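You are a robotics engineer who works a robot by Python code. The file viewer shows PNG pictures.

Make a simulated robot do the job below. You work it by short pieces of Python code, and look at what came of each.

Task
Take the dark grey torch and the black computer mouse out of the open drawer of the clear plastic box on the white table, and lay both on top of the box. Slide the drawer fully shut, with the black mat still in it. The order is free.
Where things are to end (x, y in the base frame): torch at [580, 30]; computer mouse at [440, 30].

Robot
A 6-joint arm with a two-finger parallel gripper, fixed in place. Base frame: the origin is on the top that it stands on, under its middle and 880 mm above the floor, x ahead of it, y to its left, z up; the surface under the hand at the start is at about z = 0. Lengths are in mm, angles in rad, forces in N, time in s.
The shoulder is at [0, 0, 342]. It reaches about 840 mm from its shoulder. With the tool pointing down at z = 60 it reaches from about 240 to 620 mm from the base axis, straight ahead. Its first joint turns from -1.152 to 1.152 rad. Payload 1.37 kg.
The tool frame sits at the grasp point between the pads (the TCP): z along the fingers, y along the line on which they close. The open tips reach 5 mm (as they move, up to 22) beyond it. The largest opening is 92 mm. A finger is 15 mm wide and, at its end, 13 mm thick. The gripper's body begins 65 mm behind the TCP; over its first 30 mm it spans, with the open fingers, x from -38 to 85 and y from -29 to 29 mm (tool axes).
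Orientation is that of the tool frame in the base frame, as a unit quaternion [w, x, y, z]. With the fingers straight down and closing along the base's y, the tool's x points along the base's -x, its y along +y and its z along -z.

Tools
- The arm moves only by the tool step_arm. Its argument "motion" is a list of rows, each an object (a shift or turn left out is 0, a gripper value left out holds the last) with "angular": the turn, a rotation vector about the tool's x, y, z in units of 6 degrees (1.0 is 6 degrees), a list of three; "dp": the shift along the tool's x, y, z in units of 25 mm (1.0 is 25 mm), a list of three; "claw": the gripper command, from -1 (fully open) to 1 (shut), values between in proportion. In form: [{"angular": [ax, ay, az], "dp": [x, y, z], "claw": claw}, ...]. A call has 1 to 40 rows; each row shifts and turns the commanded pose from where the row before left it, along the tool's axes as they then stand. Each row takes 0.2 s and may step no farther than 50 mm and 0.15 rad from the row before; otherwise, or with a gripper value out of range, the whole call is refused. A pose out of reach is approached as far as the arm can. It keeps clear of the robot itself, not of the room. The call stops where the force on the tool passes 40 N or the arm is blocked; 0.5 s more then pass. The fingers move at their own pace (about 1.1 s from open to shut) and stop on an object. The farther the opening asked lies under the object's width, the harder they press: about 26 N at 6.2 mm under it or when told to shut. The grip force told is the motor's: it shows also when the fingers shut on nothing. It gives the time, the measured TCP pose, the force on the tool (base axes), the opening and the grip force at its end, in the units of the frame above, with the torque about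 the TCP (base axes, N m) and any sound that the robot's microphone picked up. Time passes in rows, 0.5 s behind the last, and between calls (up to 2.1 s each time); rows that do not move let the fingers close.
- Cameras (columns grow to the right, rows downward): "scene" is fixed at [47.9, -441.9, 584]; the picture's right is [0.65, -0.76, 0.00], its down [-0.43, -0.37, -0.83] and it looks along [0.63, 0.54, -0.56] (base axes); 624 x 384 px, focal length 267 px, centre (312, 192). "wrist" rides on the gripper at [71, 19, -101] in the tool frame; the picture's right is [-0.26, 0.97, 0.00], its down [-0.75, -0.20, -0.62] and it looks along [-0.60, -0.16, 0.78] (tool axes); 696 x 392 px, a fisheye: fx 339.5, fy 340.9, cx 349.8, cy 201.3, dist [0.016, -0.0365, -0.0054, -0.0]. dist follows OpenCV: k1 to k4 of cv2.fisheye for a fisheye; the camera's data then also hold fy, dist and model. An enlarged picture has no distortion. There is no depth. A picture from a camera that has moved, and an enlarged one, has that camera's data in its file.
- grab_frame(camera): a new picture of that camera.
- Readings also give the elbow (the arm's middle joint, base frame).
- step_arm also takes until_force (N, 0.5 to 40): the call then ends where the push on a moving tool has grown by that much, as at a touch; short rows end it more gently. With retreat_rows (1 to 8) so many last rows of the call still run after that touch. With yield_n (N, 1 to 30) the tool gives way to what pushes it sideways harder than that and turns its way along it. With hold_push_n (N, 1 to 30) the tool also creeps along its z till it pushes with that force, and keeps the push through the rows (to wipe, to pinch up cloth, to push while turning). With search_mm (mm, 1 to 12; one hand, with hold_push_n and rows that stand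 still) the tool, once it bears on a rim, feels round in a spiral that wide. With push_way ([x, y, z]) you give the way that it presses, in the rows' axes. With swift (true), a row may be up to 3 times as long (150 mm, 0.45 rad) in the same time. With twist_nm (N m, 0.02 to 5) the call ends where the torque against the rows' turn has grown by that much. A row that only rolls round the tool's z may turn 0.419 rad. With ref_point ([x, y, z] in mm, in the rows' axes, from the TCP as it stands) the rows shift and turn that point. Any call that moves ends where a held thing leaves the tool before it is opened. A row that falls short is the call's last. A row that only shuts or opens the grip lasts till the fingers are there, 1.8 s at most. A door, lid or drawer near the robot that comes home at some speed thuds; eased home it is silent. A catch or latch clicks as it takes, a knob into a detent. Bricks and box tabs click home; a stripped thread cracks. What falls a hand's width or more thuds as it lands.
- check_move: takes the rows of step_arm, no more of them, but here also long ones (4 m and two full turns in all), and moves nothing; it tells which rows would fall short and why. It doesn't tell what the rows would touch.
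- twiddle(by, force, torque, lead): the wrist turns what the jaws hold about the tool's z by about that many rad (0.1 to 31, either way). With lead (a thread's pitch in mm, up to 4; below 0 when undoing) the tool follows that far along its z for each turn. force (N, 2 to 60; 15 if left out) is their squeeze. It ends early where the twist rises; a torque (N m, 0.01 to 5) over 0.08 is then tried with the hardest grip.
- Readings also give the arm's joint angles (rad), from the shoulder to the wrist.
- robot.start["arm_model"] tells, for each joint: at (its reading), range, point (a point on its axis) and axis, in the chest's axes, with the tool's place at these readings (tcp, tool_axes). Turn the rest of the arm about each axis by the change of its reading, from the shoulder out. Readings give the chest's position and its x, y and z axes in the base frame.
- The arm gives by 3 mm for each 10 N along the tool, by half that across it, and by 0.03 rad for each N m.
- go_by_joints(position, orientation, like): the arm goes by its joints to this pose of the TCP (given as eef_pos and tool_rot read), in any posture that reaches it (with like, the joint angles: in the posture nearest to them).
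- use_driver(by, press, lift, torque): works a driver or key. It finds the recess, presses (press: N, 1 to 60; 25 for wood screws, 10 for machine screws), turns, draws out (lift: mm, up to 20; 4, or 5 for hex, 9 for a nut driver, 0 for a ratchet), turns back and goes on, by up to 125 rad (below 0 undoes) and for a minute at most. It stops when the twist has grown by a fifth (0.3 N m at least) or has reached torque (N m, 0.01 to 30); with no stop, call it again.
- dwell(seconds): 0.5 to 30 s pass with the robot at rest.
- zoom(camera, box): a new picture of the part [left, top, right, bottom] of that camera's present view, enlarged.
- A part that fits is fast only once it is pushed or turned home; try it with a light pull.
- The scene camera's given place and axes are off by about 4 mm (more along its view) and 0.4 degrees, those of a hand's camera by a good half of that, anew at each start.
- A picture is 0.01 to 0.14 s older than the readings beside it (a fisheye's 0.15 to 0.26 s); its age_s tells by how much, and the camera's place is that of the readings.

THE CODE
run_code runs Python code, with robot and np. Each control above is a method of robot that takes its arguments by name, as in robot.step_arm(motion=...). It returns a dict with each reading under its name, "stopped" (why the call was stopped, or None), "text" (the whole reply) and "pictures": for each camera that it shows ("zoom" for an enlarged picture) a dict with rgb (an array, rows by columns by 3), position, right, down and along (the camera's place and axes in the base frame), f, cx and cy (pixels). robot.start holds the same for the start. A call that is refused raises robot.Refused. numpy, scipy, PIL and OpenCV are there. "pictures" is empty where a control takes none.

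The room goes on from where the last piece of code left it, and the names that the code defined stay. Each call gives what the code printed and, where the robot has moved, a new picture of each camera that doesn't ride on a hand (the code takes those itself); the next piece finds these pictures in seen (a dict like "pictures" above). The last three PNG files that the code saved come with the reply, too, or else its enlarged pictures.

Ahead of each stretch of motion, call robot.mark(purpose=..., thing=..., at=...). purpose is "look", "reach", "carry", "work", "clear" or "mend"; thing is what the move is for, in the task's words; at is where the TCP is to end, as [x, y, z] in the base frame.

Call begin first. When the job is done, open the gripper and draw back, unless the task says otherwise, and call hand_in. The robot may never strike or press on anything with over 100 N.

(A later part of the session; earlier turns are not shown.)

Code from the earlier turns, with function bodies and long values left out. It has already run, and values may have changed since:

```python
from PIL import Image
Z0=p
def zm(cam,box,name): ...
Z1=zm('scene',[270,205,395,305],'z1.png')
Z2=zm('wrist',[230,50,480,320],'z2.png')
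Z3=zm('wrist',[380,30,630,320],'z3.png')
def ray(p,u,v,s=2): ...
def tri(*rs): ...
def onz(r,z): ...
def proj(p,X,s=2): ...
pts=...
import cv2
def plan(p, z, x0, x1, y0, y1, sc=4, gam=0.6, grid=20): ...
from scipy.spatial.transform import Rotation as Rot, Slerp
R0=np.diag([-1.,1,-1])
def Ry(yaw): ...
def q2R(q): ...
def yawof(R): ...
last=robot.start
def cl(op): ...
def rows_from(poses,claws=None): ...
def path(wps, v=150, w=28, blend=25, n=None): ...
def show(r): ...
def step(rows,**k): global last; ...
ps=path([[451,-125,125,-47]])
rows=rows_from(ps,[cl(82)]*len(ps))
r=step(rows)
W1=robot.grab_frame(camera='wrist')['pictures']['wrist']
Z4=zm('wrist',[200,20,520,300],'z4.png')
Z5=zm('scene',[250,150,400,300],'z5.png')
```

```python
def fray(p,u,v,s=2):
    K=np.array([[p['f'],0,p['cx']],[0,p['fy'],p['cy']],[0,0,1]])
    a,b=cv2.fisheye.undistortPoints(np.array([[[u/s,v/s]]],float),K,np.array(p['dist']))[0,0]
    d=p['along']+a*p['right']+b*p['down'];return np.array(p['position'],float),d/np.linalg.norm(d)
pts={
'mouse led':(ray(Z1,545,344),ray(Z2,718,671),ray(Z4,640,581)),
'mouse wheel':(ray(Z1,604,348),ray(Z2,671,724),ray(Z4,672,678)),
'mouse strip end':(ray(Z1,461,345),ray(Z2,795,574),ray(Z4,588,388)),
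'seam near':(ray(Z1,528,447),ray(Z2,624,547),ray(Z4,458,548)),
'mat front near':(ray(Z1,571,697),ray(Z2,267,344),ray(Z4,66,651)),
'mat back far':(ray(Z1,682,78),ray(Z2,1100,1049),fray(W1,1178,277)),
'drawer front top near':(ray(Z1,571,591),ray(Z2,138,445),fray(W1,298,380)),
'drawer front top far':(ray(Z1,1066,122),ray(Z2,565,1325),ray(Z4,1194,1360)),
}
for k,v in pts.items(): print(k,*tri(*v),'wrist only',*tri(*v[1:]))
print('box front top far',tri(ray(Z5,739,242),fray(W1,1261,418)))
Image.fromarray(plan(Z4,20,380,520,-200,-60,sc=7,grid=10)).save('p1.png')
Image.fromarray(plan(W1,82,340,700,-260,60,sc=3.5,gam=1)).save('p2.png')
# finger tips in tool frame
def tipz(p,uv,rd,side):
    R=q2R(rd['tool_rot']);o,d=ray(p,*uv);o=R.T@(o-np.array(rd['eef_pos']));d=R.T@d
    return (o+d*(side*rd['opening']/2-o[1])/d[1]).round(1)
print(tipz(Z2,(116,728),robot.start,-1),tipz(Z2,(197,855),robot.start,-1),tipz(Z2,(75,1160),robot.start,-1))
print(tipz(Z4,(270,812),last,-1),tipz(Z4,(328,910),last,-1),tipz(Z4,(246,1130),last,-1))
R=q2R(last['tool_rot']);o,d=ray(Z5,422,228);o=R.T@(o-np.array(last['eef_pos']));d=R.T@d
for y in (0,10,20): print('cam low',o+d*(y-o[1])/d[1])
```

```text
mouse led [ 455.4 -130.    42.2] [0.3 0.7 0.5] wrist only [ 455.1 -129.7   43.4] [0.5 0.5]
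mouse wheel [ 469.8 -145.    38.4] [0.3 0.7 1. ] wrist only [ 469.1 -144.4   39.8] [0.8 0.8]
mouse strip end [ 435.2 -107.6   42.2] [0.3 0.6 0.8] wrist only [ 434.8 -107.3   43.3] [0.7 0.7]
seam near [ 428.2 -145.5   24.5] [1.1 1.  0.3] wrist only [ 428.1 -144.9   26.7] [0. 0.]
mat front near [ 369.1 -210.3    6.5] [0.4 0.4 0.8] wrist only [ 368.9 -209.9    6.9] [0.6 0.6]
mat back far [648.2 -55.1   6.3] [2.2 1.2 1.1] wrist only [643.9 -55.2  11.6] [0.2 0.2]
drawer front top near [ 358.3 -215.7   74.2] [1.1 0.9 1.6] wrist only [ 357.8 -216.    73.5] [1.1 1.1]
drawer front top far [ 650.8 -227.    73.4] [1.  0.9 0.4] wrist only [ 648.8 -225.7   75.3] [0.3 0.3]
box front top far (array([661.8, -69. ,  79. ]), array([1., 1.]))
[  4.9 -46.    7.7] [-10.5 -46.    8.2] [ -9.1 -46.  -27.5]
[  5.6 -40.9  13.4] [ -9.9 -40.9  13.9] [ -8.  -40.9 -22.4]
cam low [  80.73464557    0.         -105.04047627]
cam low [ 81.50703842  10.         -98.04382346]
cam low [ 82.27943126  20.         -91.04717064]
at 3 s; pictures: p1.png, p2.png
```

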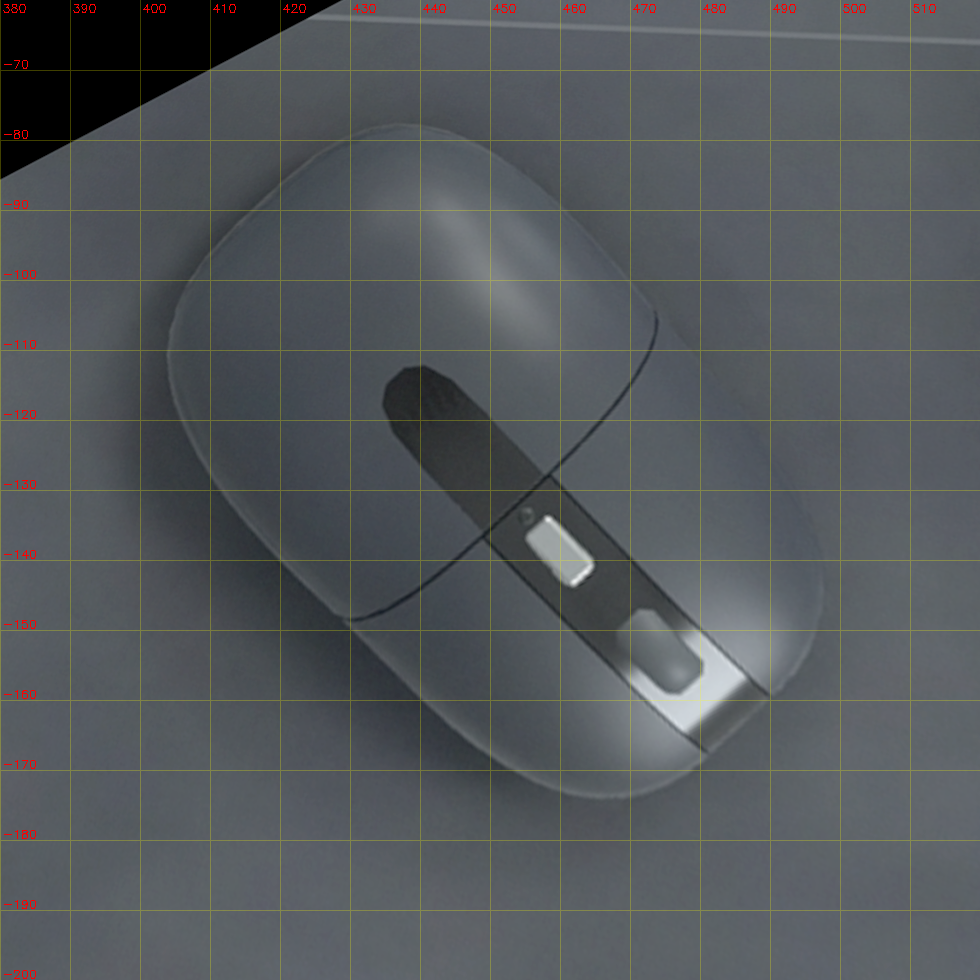

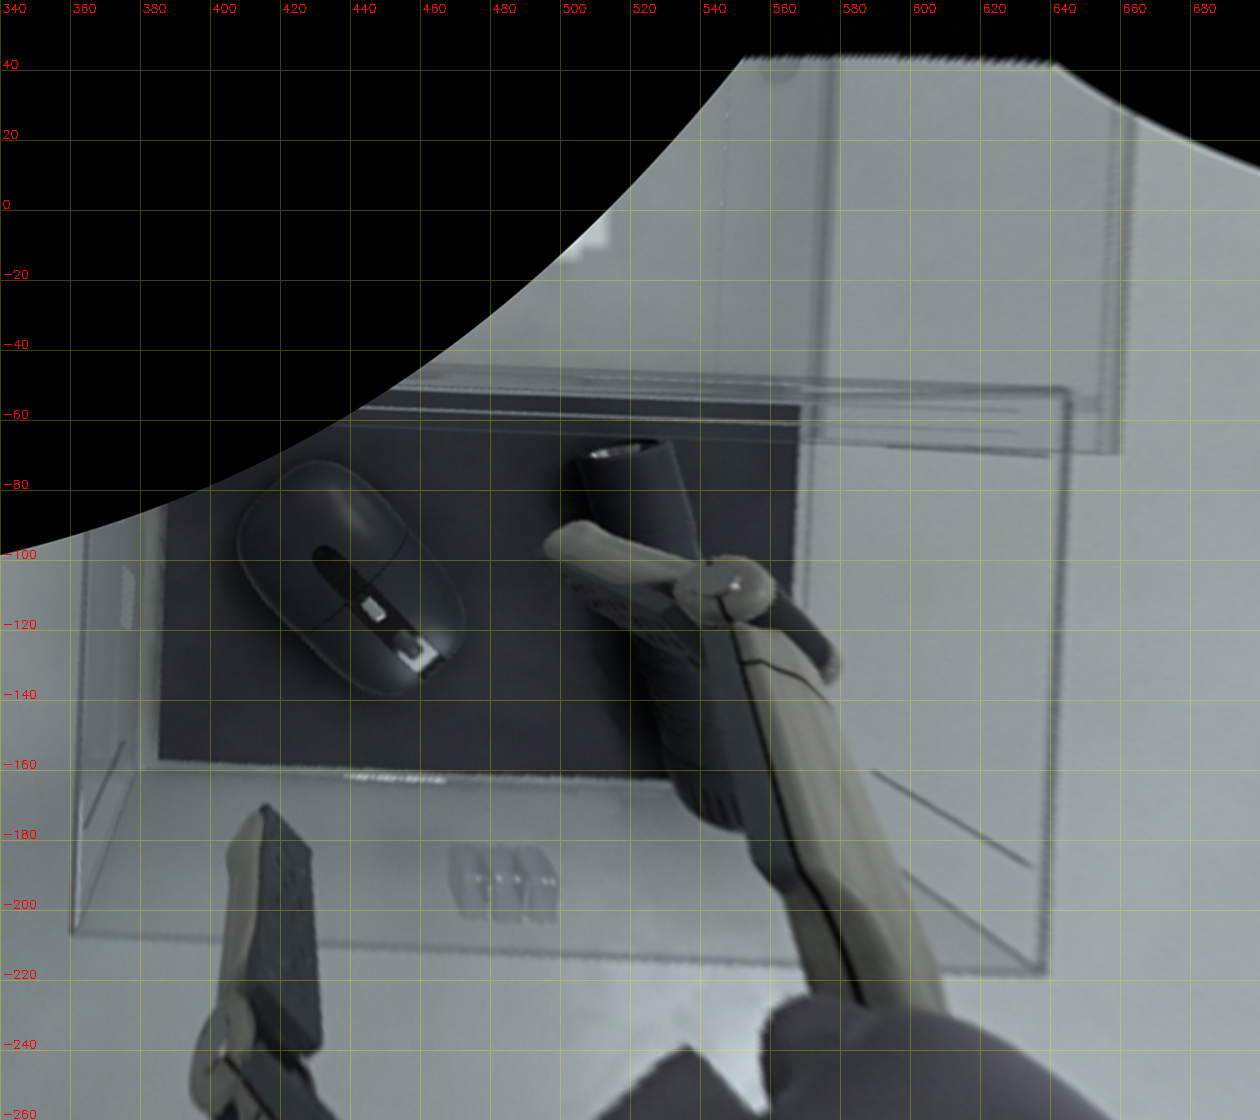

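```python
robot.mark(purpose='reach',thing='black computer mouse',at=[449.5,-123.5,27.5])
ps=path([[449.5,-123.5,27.5,-47]],v=90)
r=step(rows_from(ps))
if r['stopped'] is None and np.linalg.norm(r['wrist_force'])<4:
    r=step([{'claw':cl(55)}])
W2=robot.grab_frame(camera='wrist')['pictures']['wrist']
Image.fromarray(W2['rgb']).resize((1392,784),Image.LANCZOS).save('w1.png')
Z6=zm('scene',[260,190,400,305],'z5.png')
```

```text
{'stopped': None, 'clock': 5.2, 'eef_pos': [451.2, -124.0, 28.6], 'wrist_force': [0.6, 0.4, 0.0], 'ft_torque': [0.01, 0.01, 0.02], 'opening': 81.8, 'grasp_force': 0.0} yaw -46.9 zaxis [ 0.002 -0.001 -1.   ]
{'stopped': None, 'clock': 6.5, 'eef_pos': [451.1, -124.0, 28.8], 'wrist_force': [0.4, 0.3, 0.4], 'ft_torque': [0.0, 0.0, -0.03], 'opening': 61.3, 'grasp_force': 25.8} yaw -46.9 zaxis [ 0.002 -0.001 -1.   ]
z5.png {'position': array([  47.9, -441.9,  584. ]), 'right': array([ 0.6501, -0.7599,  0.    ]), 'down': array([-0.4293, -0.3673, -0.8251]), 'along': array([ 0.6269,  0.5364, -0.565 ]), 'f': 891.2, 'cx': 251.9, 'cy': 6.7, 'age_s': 0.027} (384, 624, 3)
at 7 s; pictures: scene, w1.png, z5.png
```

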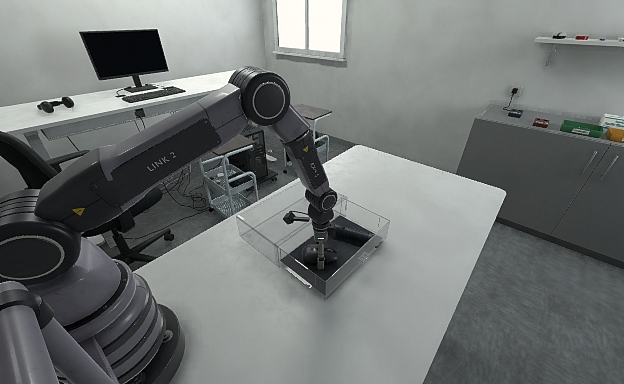

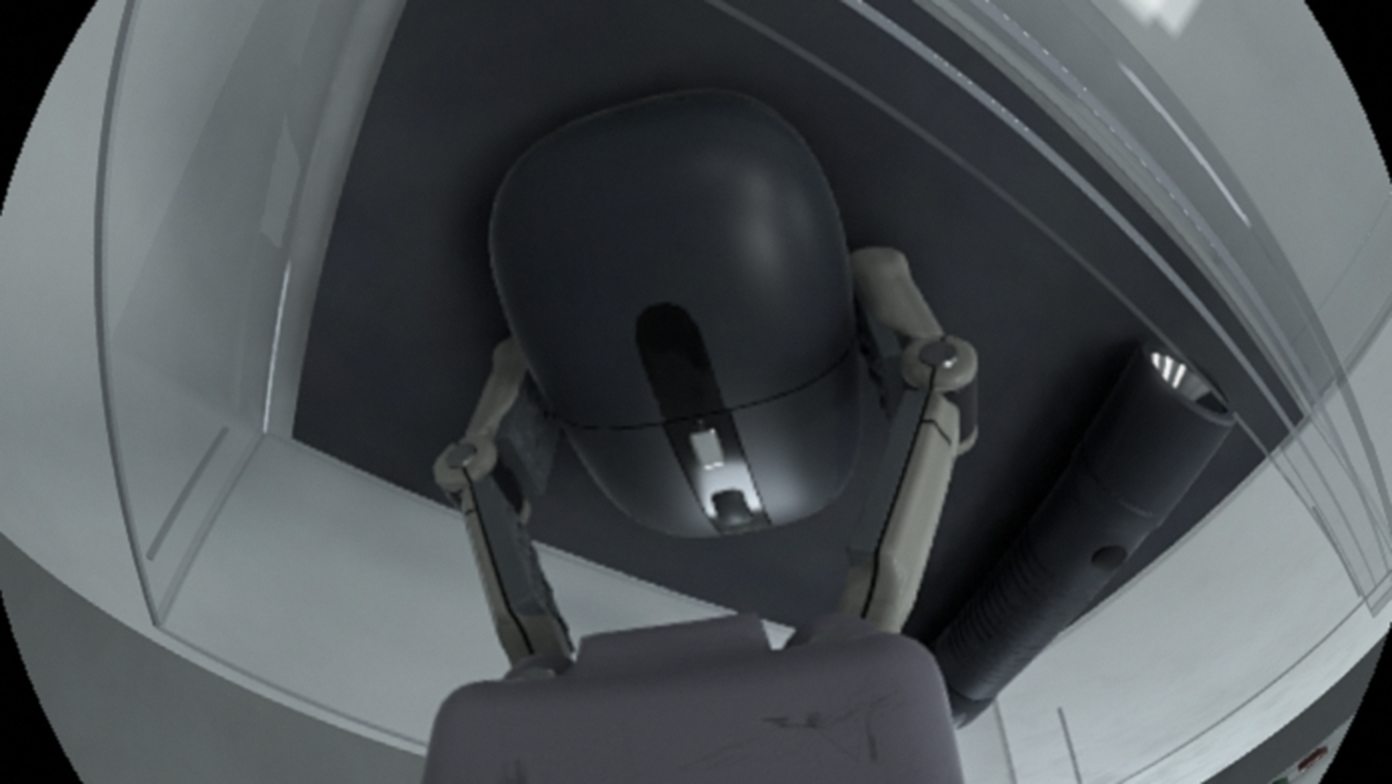

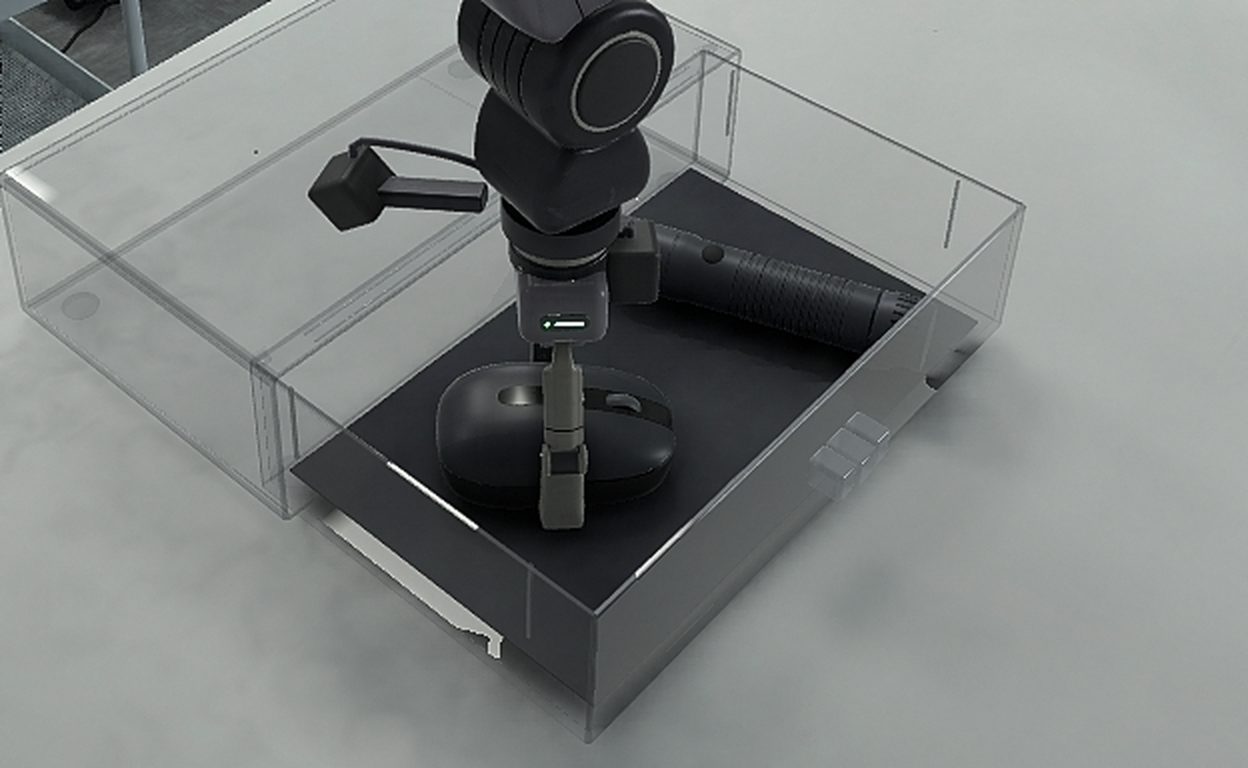

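```python
robot.mark(purpose='carry',thing='black computer mouse',at=[441,29.5,102])
ps=path([[451,-124,142,-47],[441,29.5,142,-47],[441,29.5,112,-47]],v=140,blend=32)
r=step(rows_from(ps))
W3=robot.grab_frame(camera='wrist')['pictures']['wrist']
Image.fromarray(W3['rgb']).resize((1392,784),Image.LANCZOS).save('w1.png')
if r['stopped'] is None and r['opening']>58:
    p0=np.array(r['eef_pos']);p1=np.array([441,29.5,96])
    ps=[(p0+(p1-p0)*t,Ry(-47)) for t in np.linspace(0,1,9)[1:]]
    r=step(rows_from(ps),until_force=2.5)
    print(r['text'])
W4=robot.grab_frame(camera='wrist')['pictures']['wrist']
Image.fromarray(W4['rgb']).resize((1392,784),Image.LANCZOS).save('w2.png')
Z6=zm('scene',[225,160,395,300],'z5.png')
```

```text
{'stopped': None, 'clock': 9.5, 'eef_pos': [440.6, 29.2, 111.1], 'wrist_force': [0.7, -0.3, -0.1], 'ft_torque': [-0.03, -0.03, 0.0], 'opening': 61.3, 'grasp_force': 25.5} yaw -46.9 zaxis [ 0.002 -0.001 -1.   ]
{'stopped': "stopped in row 6: the force on the tool changed by as much as was asked; the commanded pose now lies on the row's line, as far along as the tool got", 'clock': 11.2, 'eef_pos': [441.8, 29.8, 104.1], 'wrist_force': [0.3, -0.3, 0.2], 'ft_torque': [0.0, 0.0, 0.0], 'opening': 61.3, 'grasp_force': 25.3} yaw -46.9 zaxis [ 0.002 -0.001 -1.   ]
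clock: 11.2
eef_pos: [441.8, 29.8, 104.1]
tool_rot: [0.001, 0.398, 0.917, 0.0]
wrist_force: [0.3, -0.3, 0.2]
ft_torque: [0.0, 0.0, 0.0]
opening: 61.3
grasp_force: 25.3
joint angles: [-0.07, 0.895, 0.0, 1.82, -0.005, 0.424, 0.894]
elbow: [297.3, 21.5, 541.6]
joints allow a turn about the tool's z of: [2.094, -3.84]
chest position: [0.9, -1.1, 342.0]
chest axes: [[1.0, 0.0, 0.0], [0.0, 1.0, 0.0], [0.0, 0.0, 1.0]]
stopped in row 6: the force on the tool changed by as much as was asked; the commanded pose now lies on the row's line, as far along as the tool got
z5.png {'position': array([  47.9, -441.9,  584. ]), 'right': array([ 0.6501, -0.7599,  0.    ]), 'down': array([-0.4293, -0.3673, -0.8251]), 'along': array([ 0.6269,  0.5364, -0.565 ]), 'f': 732.1, 'cx': 317.5, 'cy': 87.8, 'age_s': 0.034} (384, 624, 3)
at 11 s; pictures: scene, w1.png, w2.png, z5.png
```

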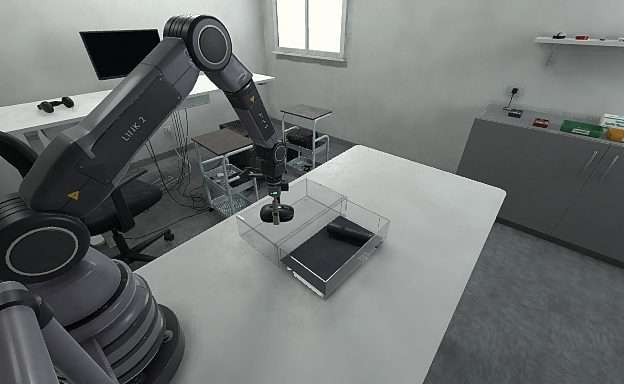

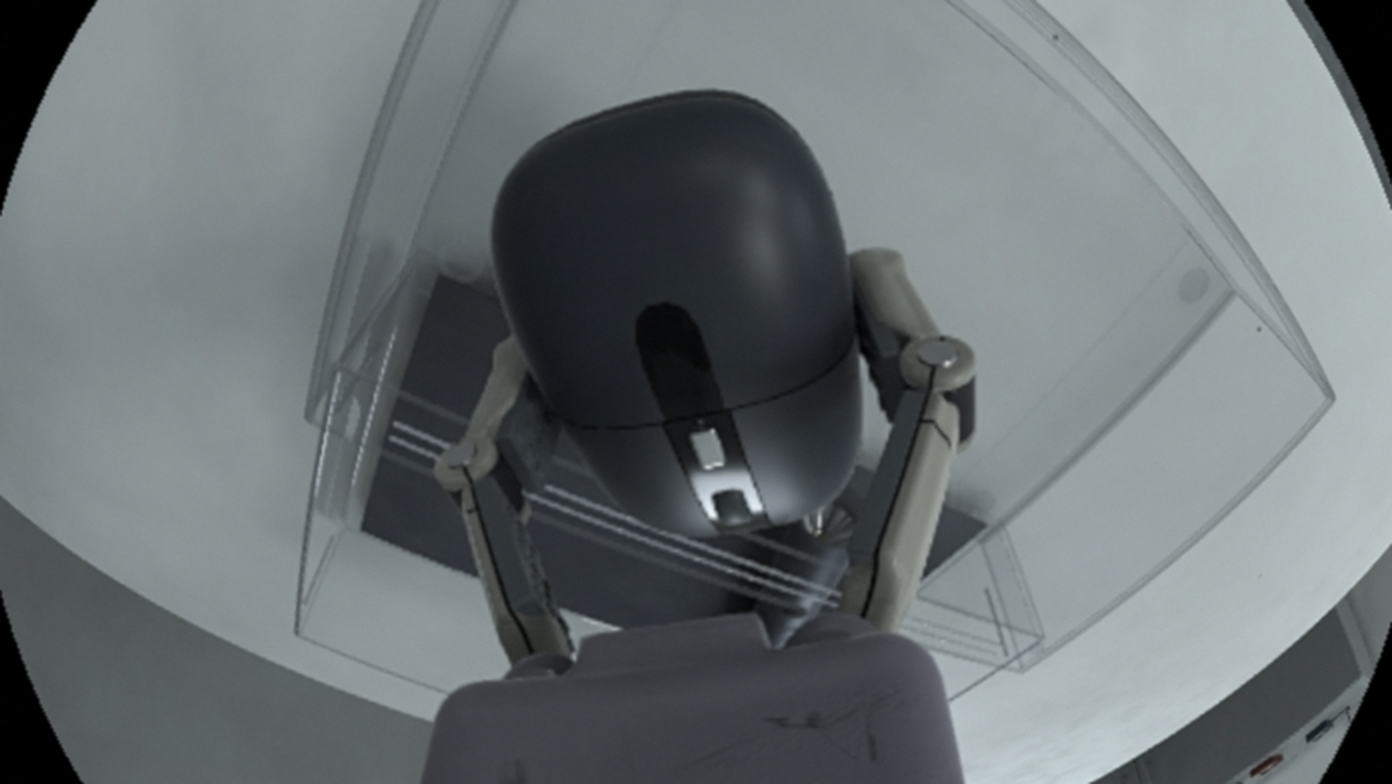

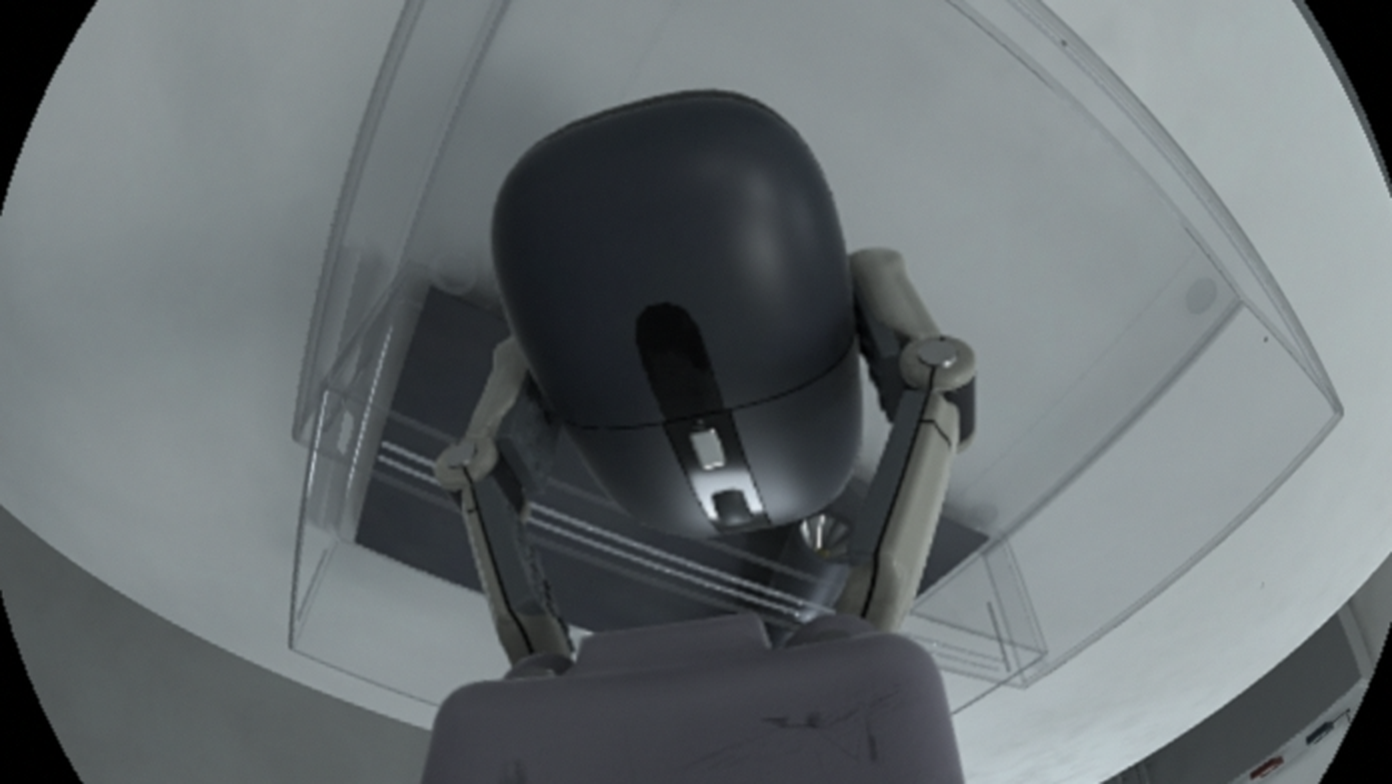

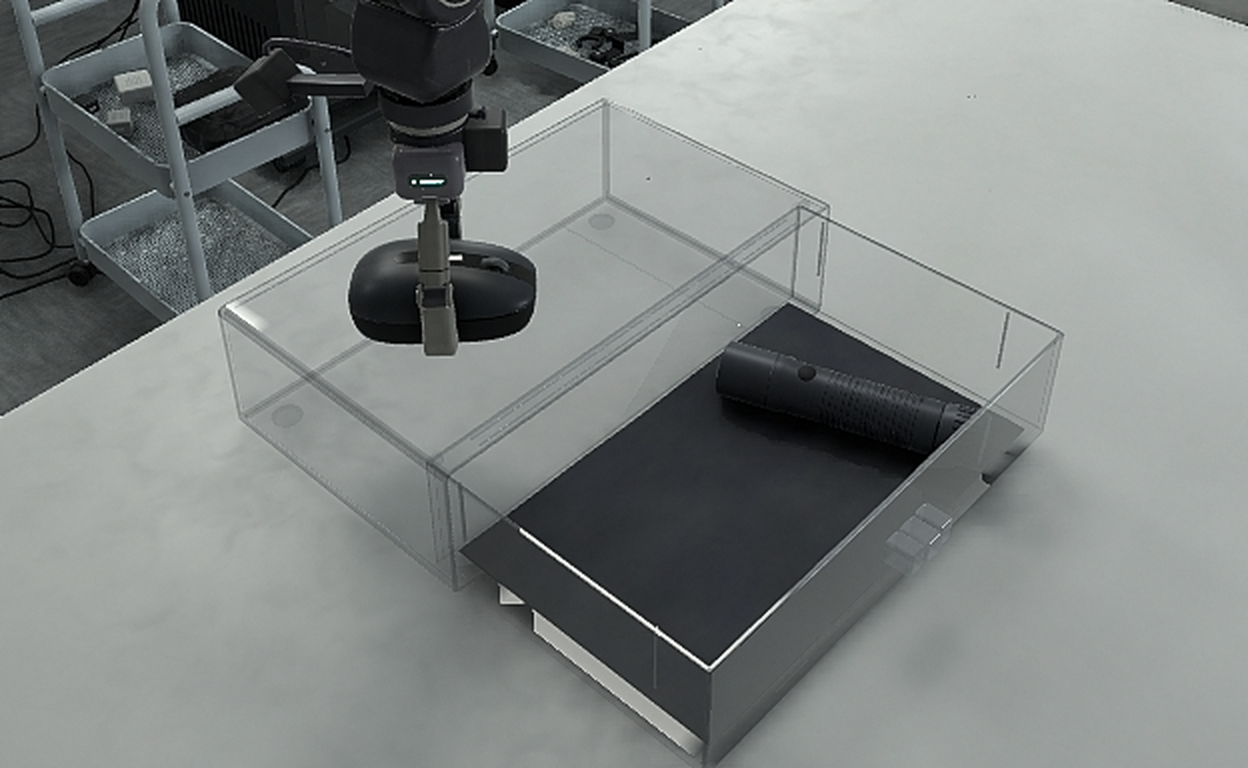

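```python
from scipy.optimize import least_squares
# silhouette rays on the ribbed body and the head
body=[ray(Z2,640,995),ray(Z2,780,932),ray(Z2,670,1092),ray(Z2,820,1031),ray(Z1,745,176),ray(Z1,870,209),ray(Z1,730,249),ray(Z1,850,282),ray(Z4,1040,888),ray(Z4,995,970)]
head=[ray(Z2,880,886),ray(Z2,985,841),ray(Z2,925,993),ray(Z2,1032,947),ray(Z1,610,133),ray(Z1,668,149),ray(Z1,590,208),ray(Z1,648,225),ray(Z4,1240,492),ray(Z4,1170,628),ray(Z4,1325,718),ray(Z4,1385,618),fray(W2,1163,523),fray(W2,1230,428),fray(W2,1140,347)]
def res(x):
    c=np.array([x[0],-145,x[1]]);a=np.array([np.cos(x[2]),np.sin(x[2]),0]);out=[]
    for rs,rad in((body,x[3]),(head,x[4])):
        for o,d in rs:
            n=np.cross(a,d);n/=np.linalg.norm(n);out.append(abs((o-c)@n)-rad)
    return out
s=least_squares(res,[581,22,np.radians(-74.5),15,16]);print(s.x,np.degrees(s.x[2]),np.round(s.fun,1))
print('button',tri(ray(Z1,707,176),ray(Z2,857,992),fray(W2,1109,556)))
Image.fromarray(np.hstack([plan(p,s.x[1],520,660,-240,-50,sc=4,grid=10) for p in (Z2,W1,W2)])).save('p1.png')
print('box front top far',tri(ray(Z5,739,242),fray(W1,1261,418),fray(W2,1374,616),fray(W4,1024,688)))
print('box front top near',tri(ray(Z1,200,315),fray(W3,306,418),fray(W4,293,438)))
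print('box back top far',tri(ray(Z6,605,99),fray(W4,1343,412),ray(Z3,729,1131)))
print('drawer front top near',tri(ray(Z1,571,591),ray(Z2,138,445),fray(W1,298,380),fray(W2,158,626),fray(W4,291,649)))
```

```text
[581.80239245  21.38748843  -1.28298537  14.98829579  15.85284533] -73.50964679627306 [-1.6 -0.9  1.2  1.2 -2.1 -1.   1.5  0.4  0.3  0.9 -1.1 -1.2  1.5  0.8
 -1.3 -1.1  1.1  0.9 -0.   0.   0.  -0.4  1.   0.2 -0.5]
button (array([ 570.9, -119.9,   37.4]), array([0.9, 1.2, 0.4]))
box front top far (array([660. , -69.6,  80.8]), array([1.5, 1. , 1. , 0.2]))
box front top near (array([359.8, -56.6,  81.5]), array([0.8, 0.4, 0.6]))
box back top far (array([667.2, 113.9,  79.3]), array([2.8, 1.1, 1.8]))
drawer front top near (array([ 358.3, -215.8,   73.9]), array([1.2, 1. , 1.5, 0.3, 0.6]))
at 11 s; pictures: p1.png
```

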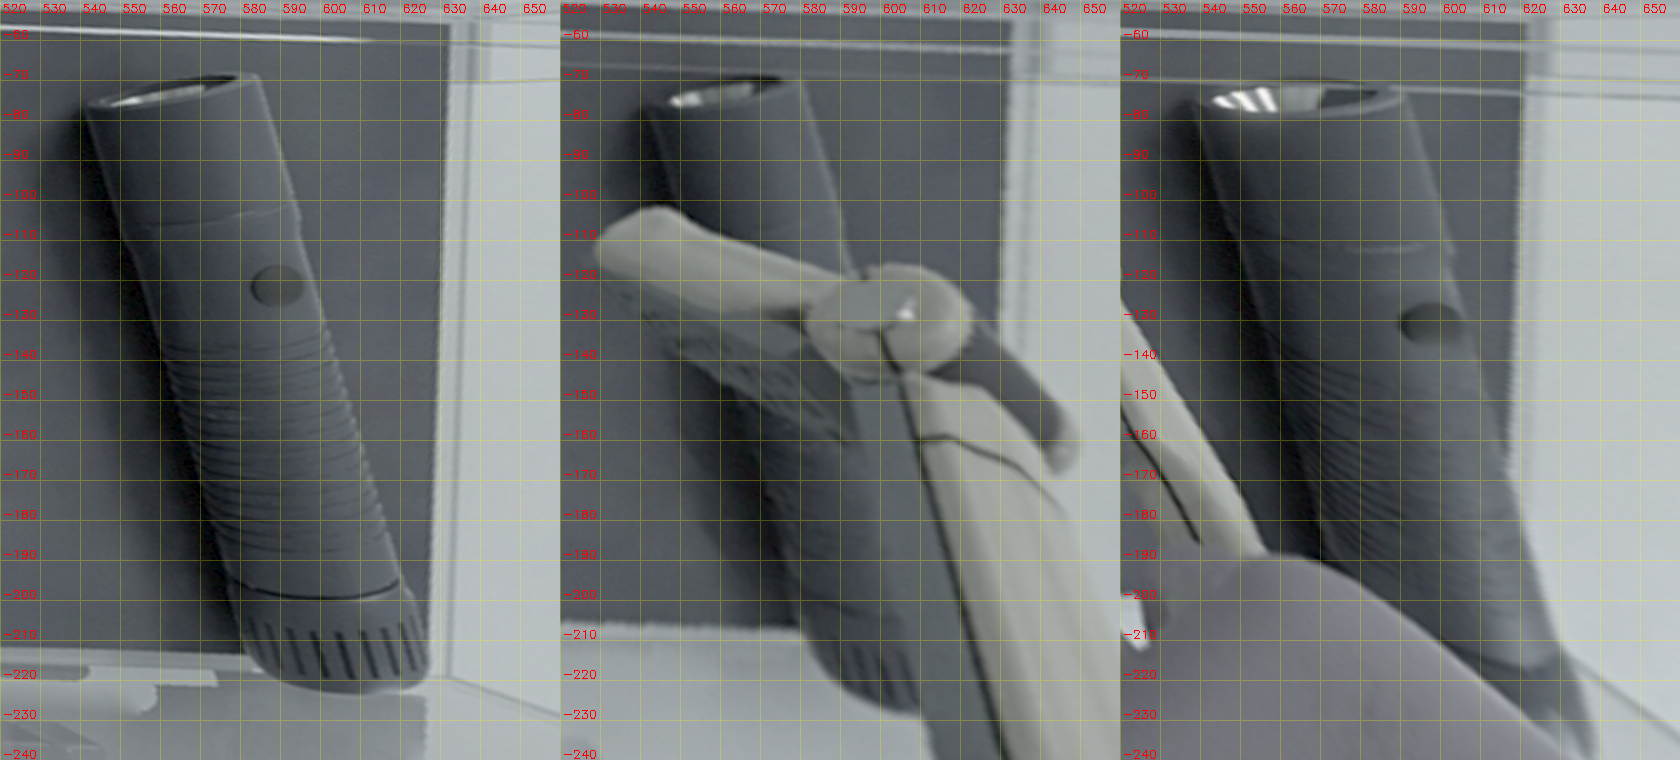

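```python
robot.mark(purpose='clear',thing='black computer mouse',at=[441.8,29.8,104])
r=step([{'claw':cl(78)}])
robot.mark(purpose='reach',thing='dark grey torch',at=[581.5,-144,32])
ps=path([[441.8,29.8,168,-47],[581.5,-144,150,-73.5],[581.5,-144,110,-73.5]],v=150,blend=30)
claws=[cl(78) if p[0][1]>-25 else cl(54) for p in ps]
rows=rows_from(ps,claws)
print(robot.check_move(motion=rows)['text'])
r=step(rows)
W5=robot.grab_frame(camera='wrist')['pictures']['wrist']
Image.fromarray(W5['rgb']).resize((1392,784),Image.LANCZOS).save('w2.png')
Image.fromarray(np.hstack([plan(W5,z,520,670,-240,-50,sc=4,grid=10) for z in (22,74,81.5)])).save('p1.png')
Z7=zm('scene',[225,160,395,300],'z5.png')
```

```text
{'stopped': None, 'clock': 11.9, 'eef_pos': [443.7, 28.9, 104.3], 'wrist_force': [0.2, -0.4, 0.1], 'ft_torque': [-0.04, 0.0, 0.03], 'opening': 77.5, 'grasp_force': 0.0} yaw -46.9 zaxis [ 0.002 -0.001 -1.   ]
every row is in reach
{'stopped': None, 'clock': 15.0, 'eef_pos': [577.5, -143.9, 108.9], 'wrist_force': [-0.8, -0.3, 0.5], 'ft_torque': [0.01, 0.03, -0.03], 'opening': 53.6, 'grasp_force': 0.0} yaw -73.7 zaxis [-0.006 -0.001 -1.   ]
z5.png {'position': array([  47.9, -441.9,  584. ]), 'right': array([ 0.6501, -0.7599,  0.    ]), 'down': array([-0.4293, -0.3673, -0.8251]), 'along': array([ 0.6269,  0.5364, -0.565 ]), 'f': 732.1, 'cx': 317.5, 'cy': 87.8, 'age_s': 0.046} (384, 624, 3)
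at 15 s; pictures: scene, w2.png, p1.png, z5.png
```

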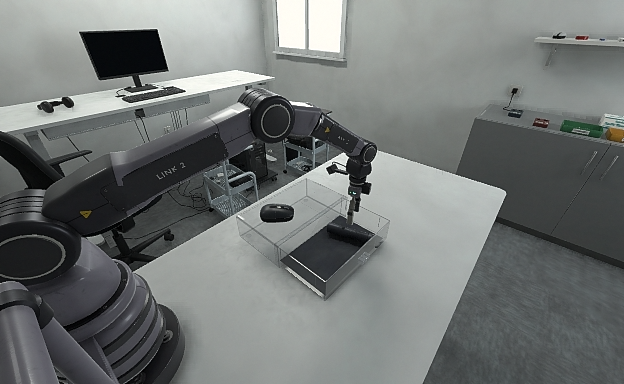

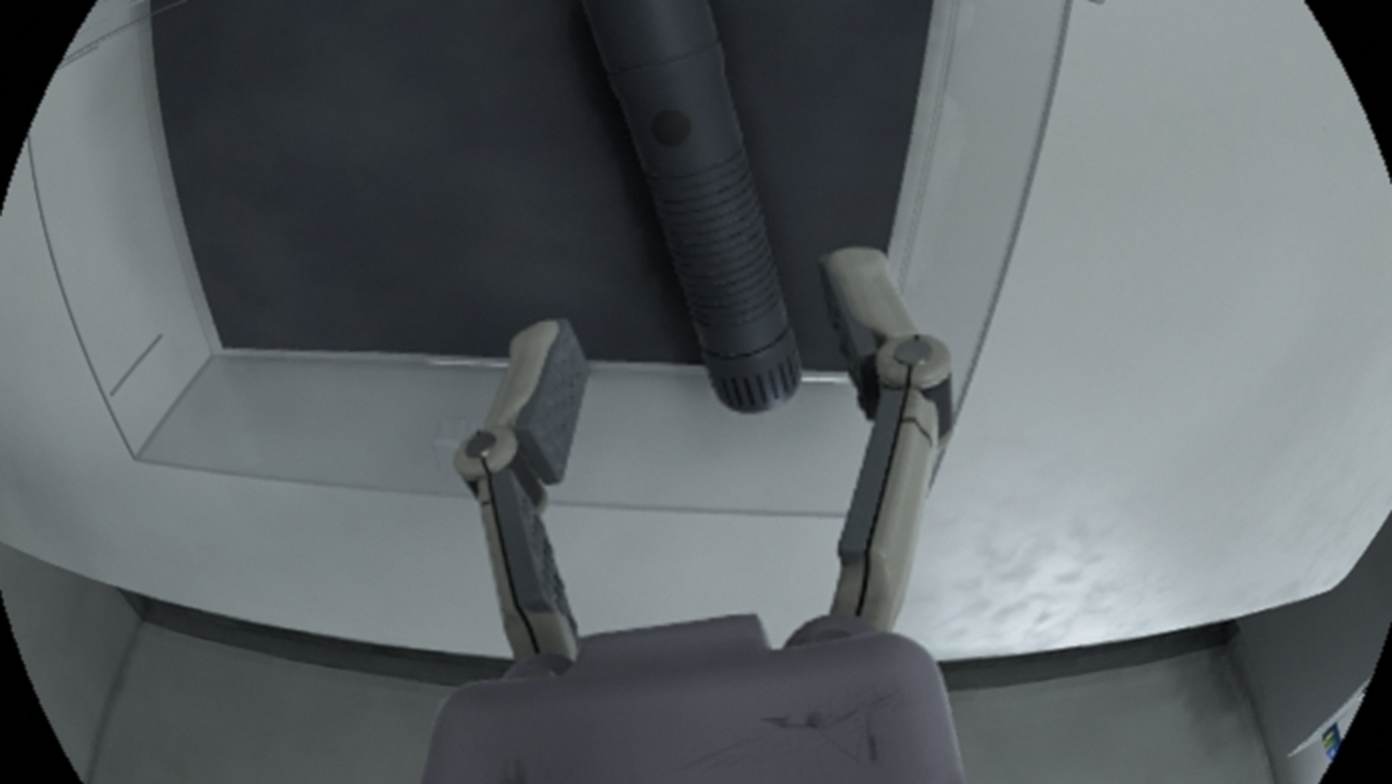

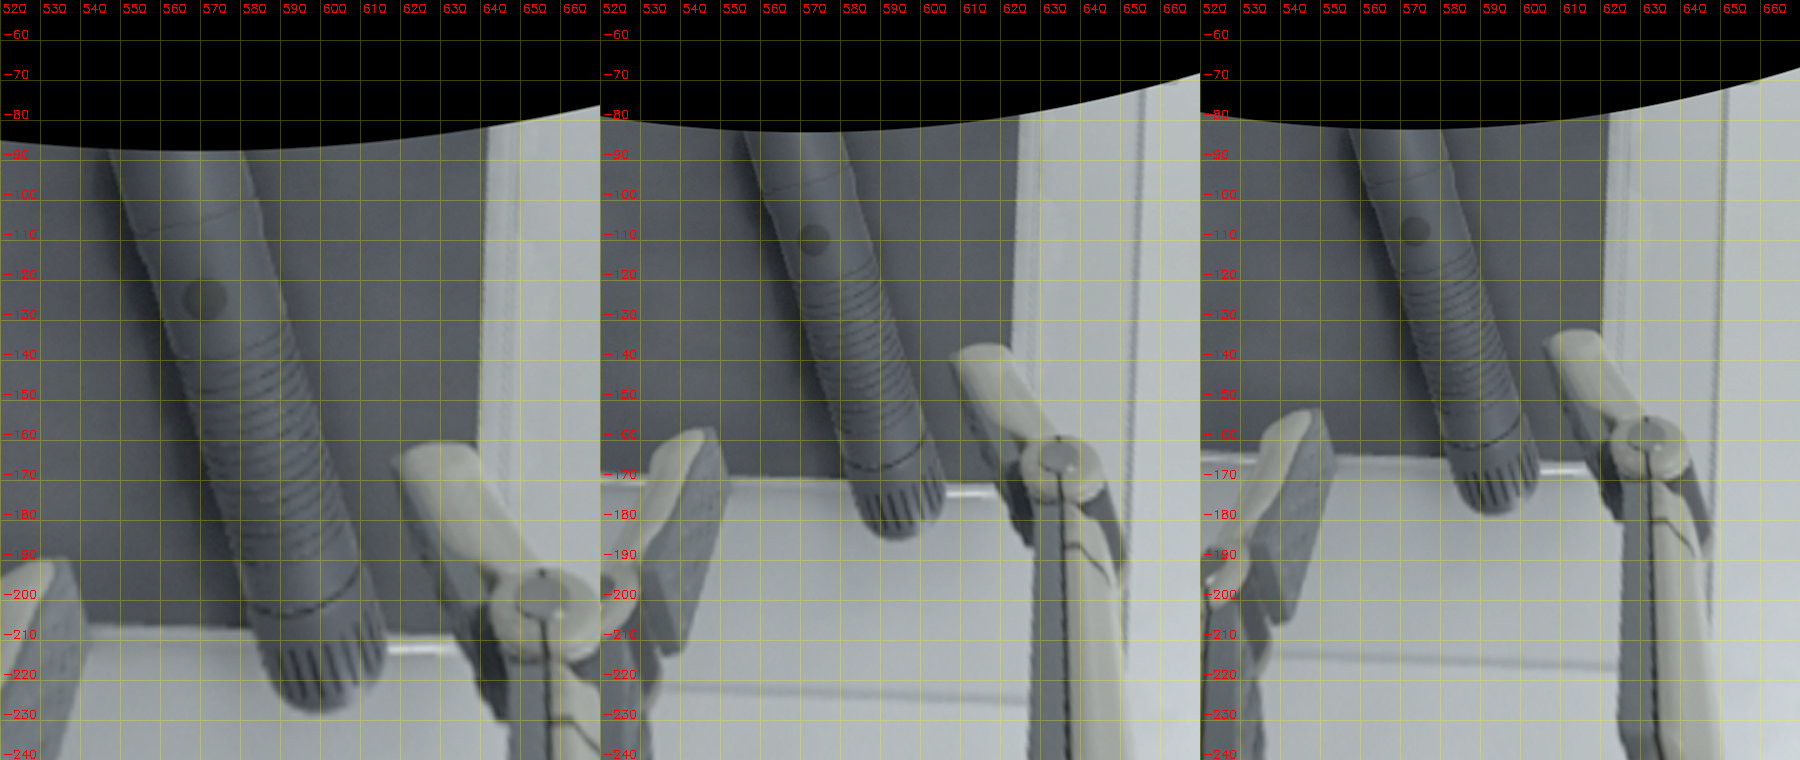

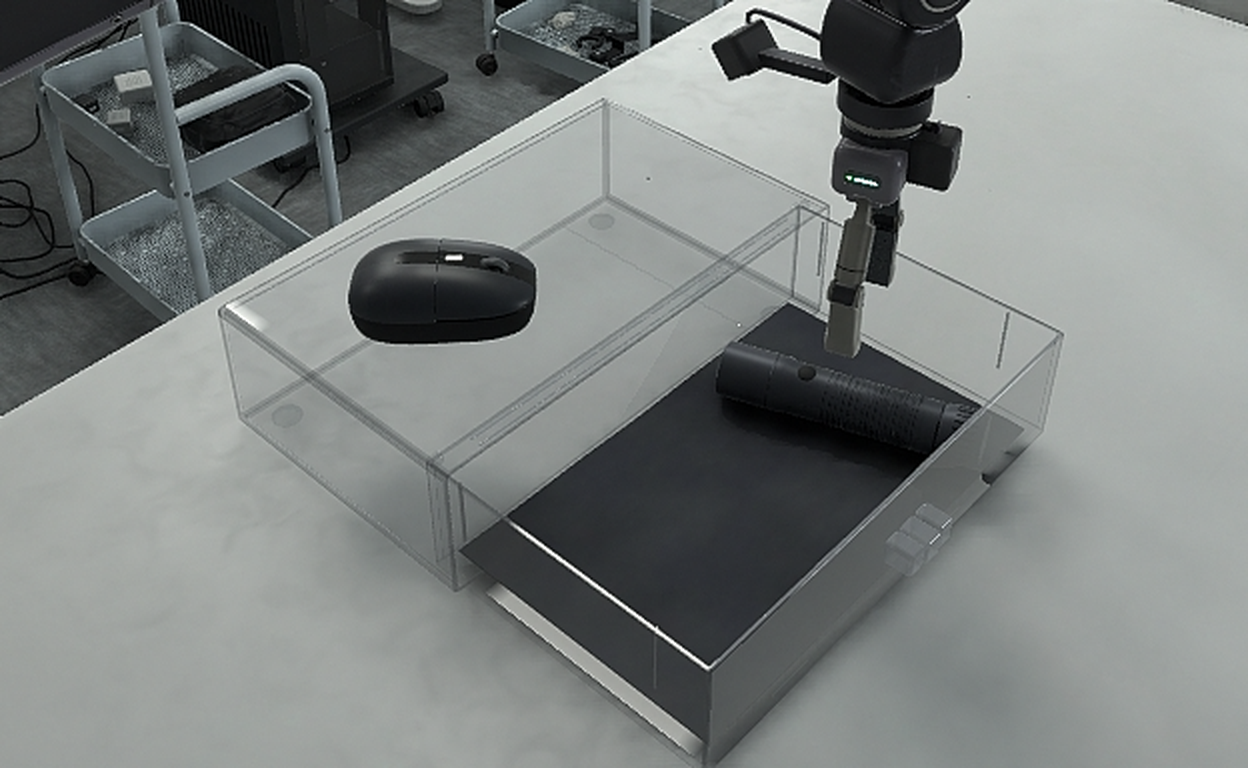

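```python
def setcmd(p,yaw):
    global last
    q=Rot.from_matrix(Ry(yaw)).as_quat()
    last=dict(last);last['eef_pos']=list(p);last['tool_rot']=[q[3],q[0],q[1],q[2]]
setcmd([579,-143.3,109.6],-73.6)
robot.mark(purpose='reach',thing='dark grey torch',at=[580,-144,32.5])
ps=path([[580,-144,32.5,-73.4]],v=80)
r=step(rows_from(ps))
if r['stopped'] is None and np.linalg.norm(r['wrist_force'])<4:
    r=step([{'claw':cl(21)}])
W6=robot.grab_frame(camera='wrist')['pictures']['wrist']
Image.fromarray(W6['rgb']).resize((1392,784),Image.LANCZOS).save('w2.png')
Image.fromarray(np.hstack([plan(W6,z,520,670,-240,-50,sc=4,grid=10) for z in (22,74,81.5)])).save('p1.png')
Z8=zm('scene',[290,170,410,280],'z5.png')
```

```text
{'stopped': None, 'clock': 17.0, 'eef_pos': [580.6, -145.1, 31.6], 'wrist_force': [0.2, 1.0, -0.3], 'ft_torque': [-0.03, 0.01, 0.0], 'opening': 53.6, 'grasp_force': 0.1} yaw -73.7 zaxis [-0.006 -0.001 -1.   ]
{'stopped': None, 'clock': 18.4, 'eef_pos': [580.6, -145.2, 31.7], 'wrist_force': [0.7, -0.9, 0.3], 'ft_torque': [0.0, 0.01, -0.01], 'opening': 29.0, 'grasp_force': 25.5} yaw -73.7 zaxis [-0.004 -0.002 -1.   ]
z5.png {'position': array([  47.9, -441.9,  584. ]), 'right': array([ 0.6501, -0.7599,  0.    ]), 'down': array([-0.4293, -0.3673, -0.8251]), 'along': array([ 0.6269,  0.5364, -0.565 ]), 'f': 931.7, 'cx': 179.3, 'cy': 76.8, 'age_s': 0.029} (384, 624, 3)
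at 18 s; pictures: scene, w2.png, p1.png, z5.png
```

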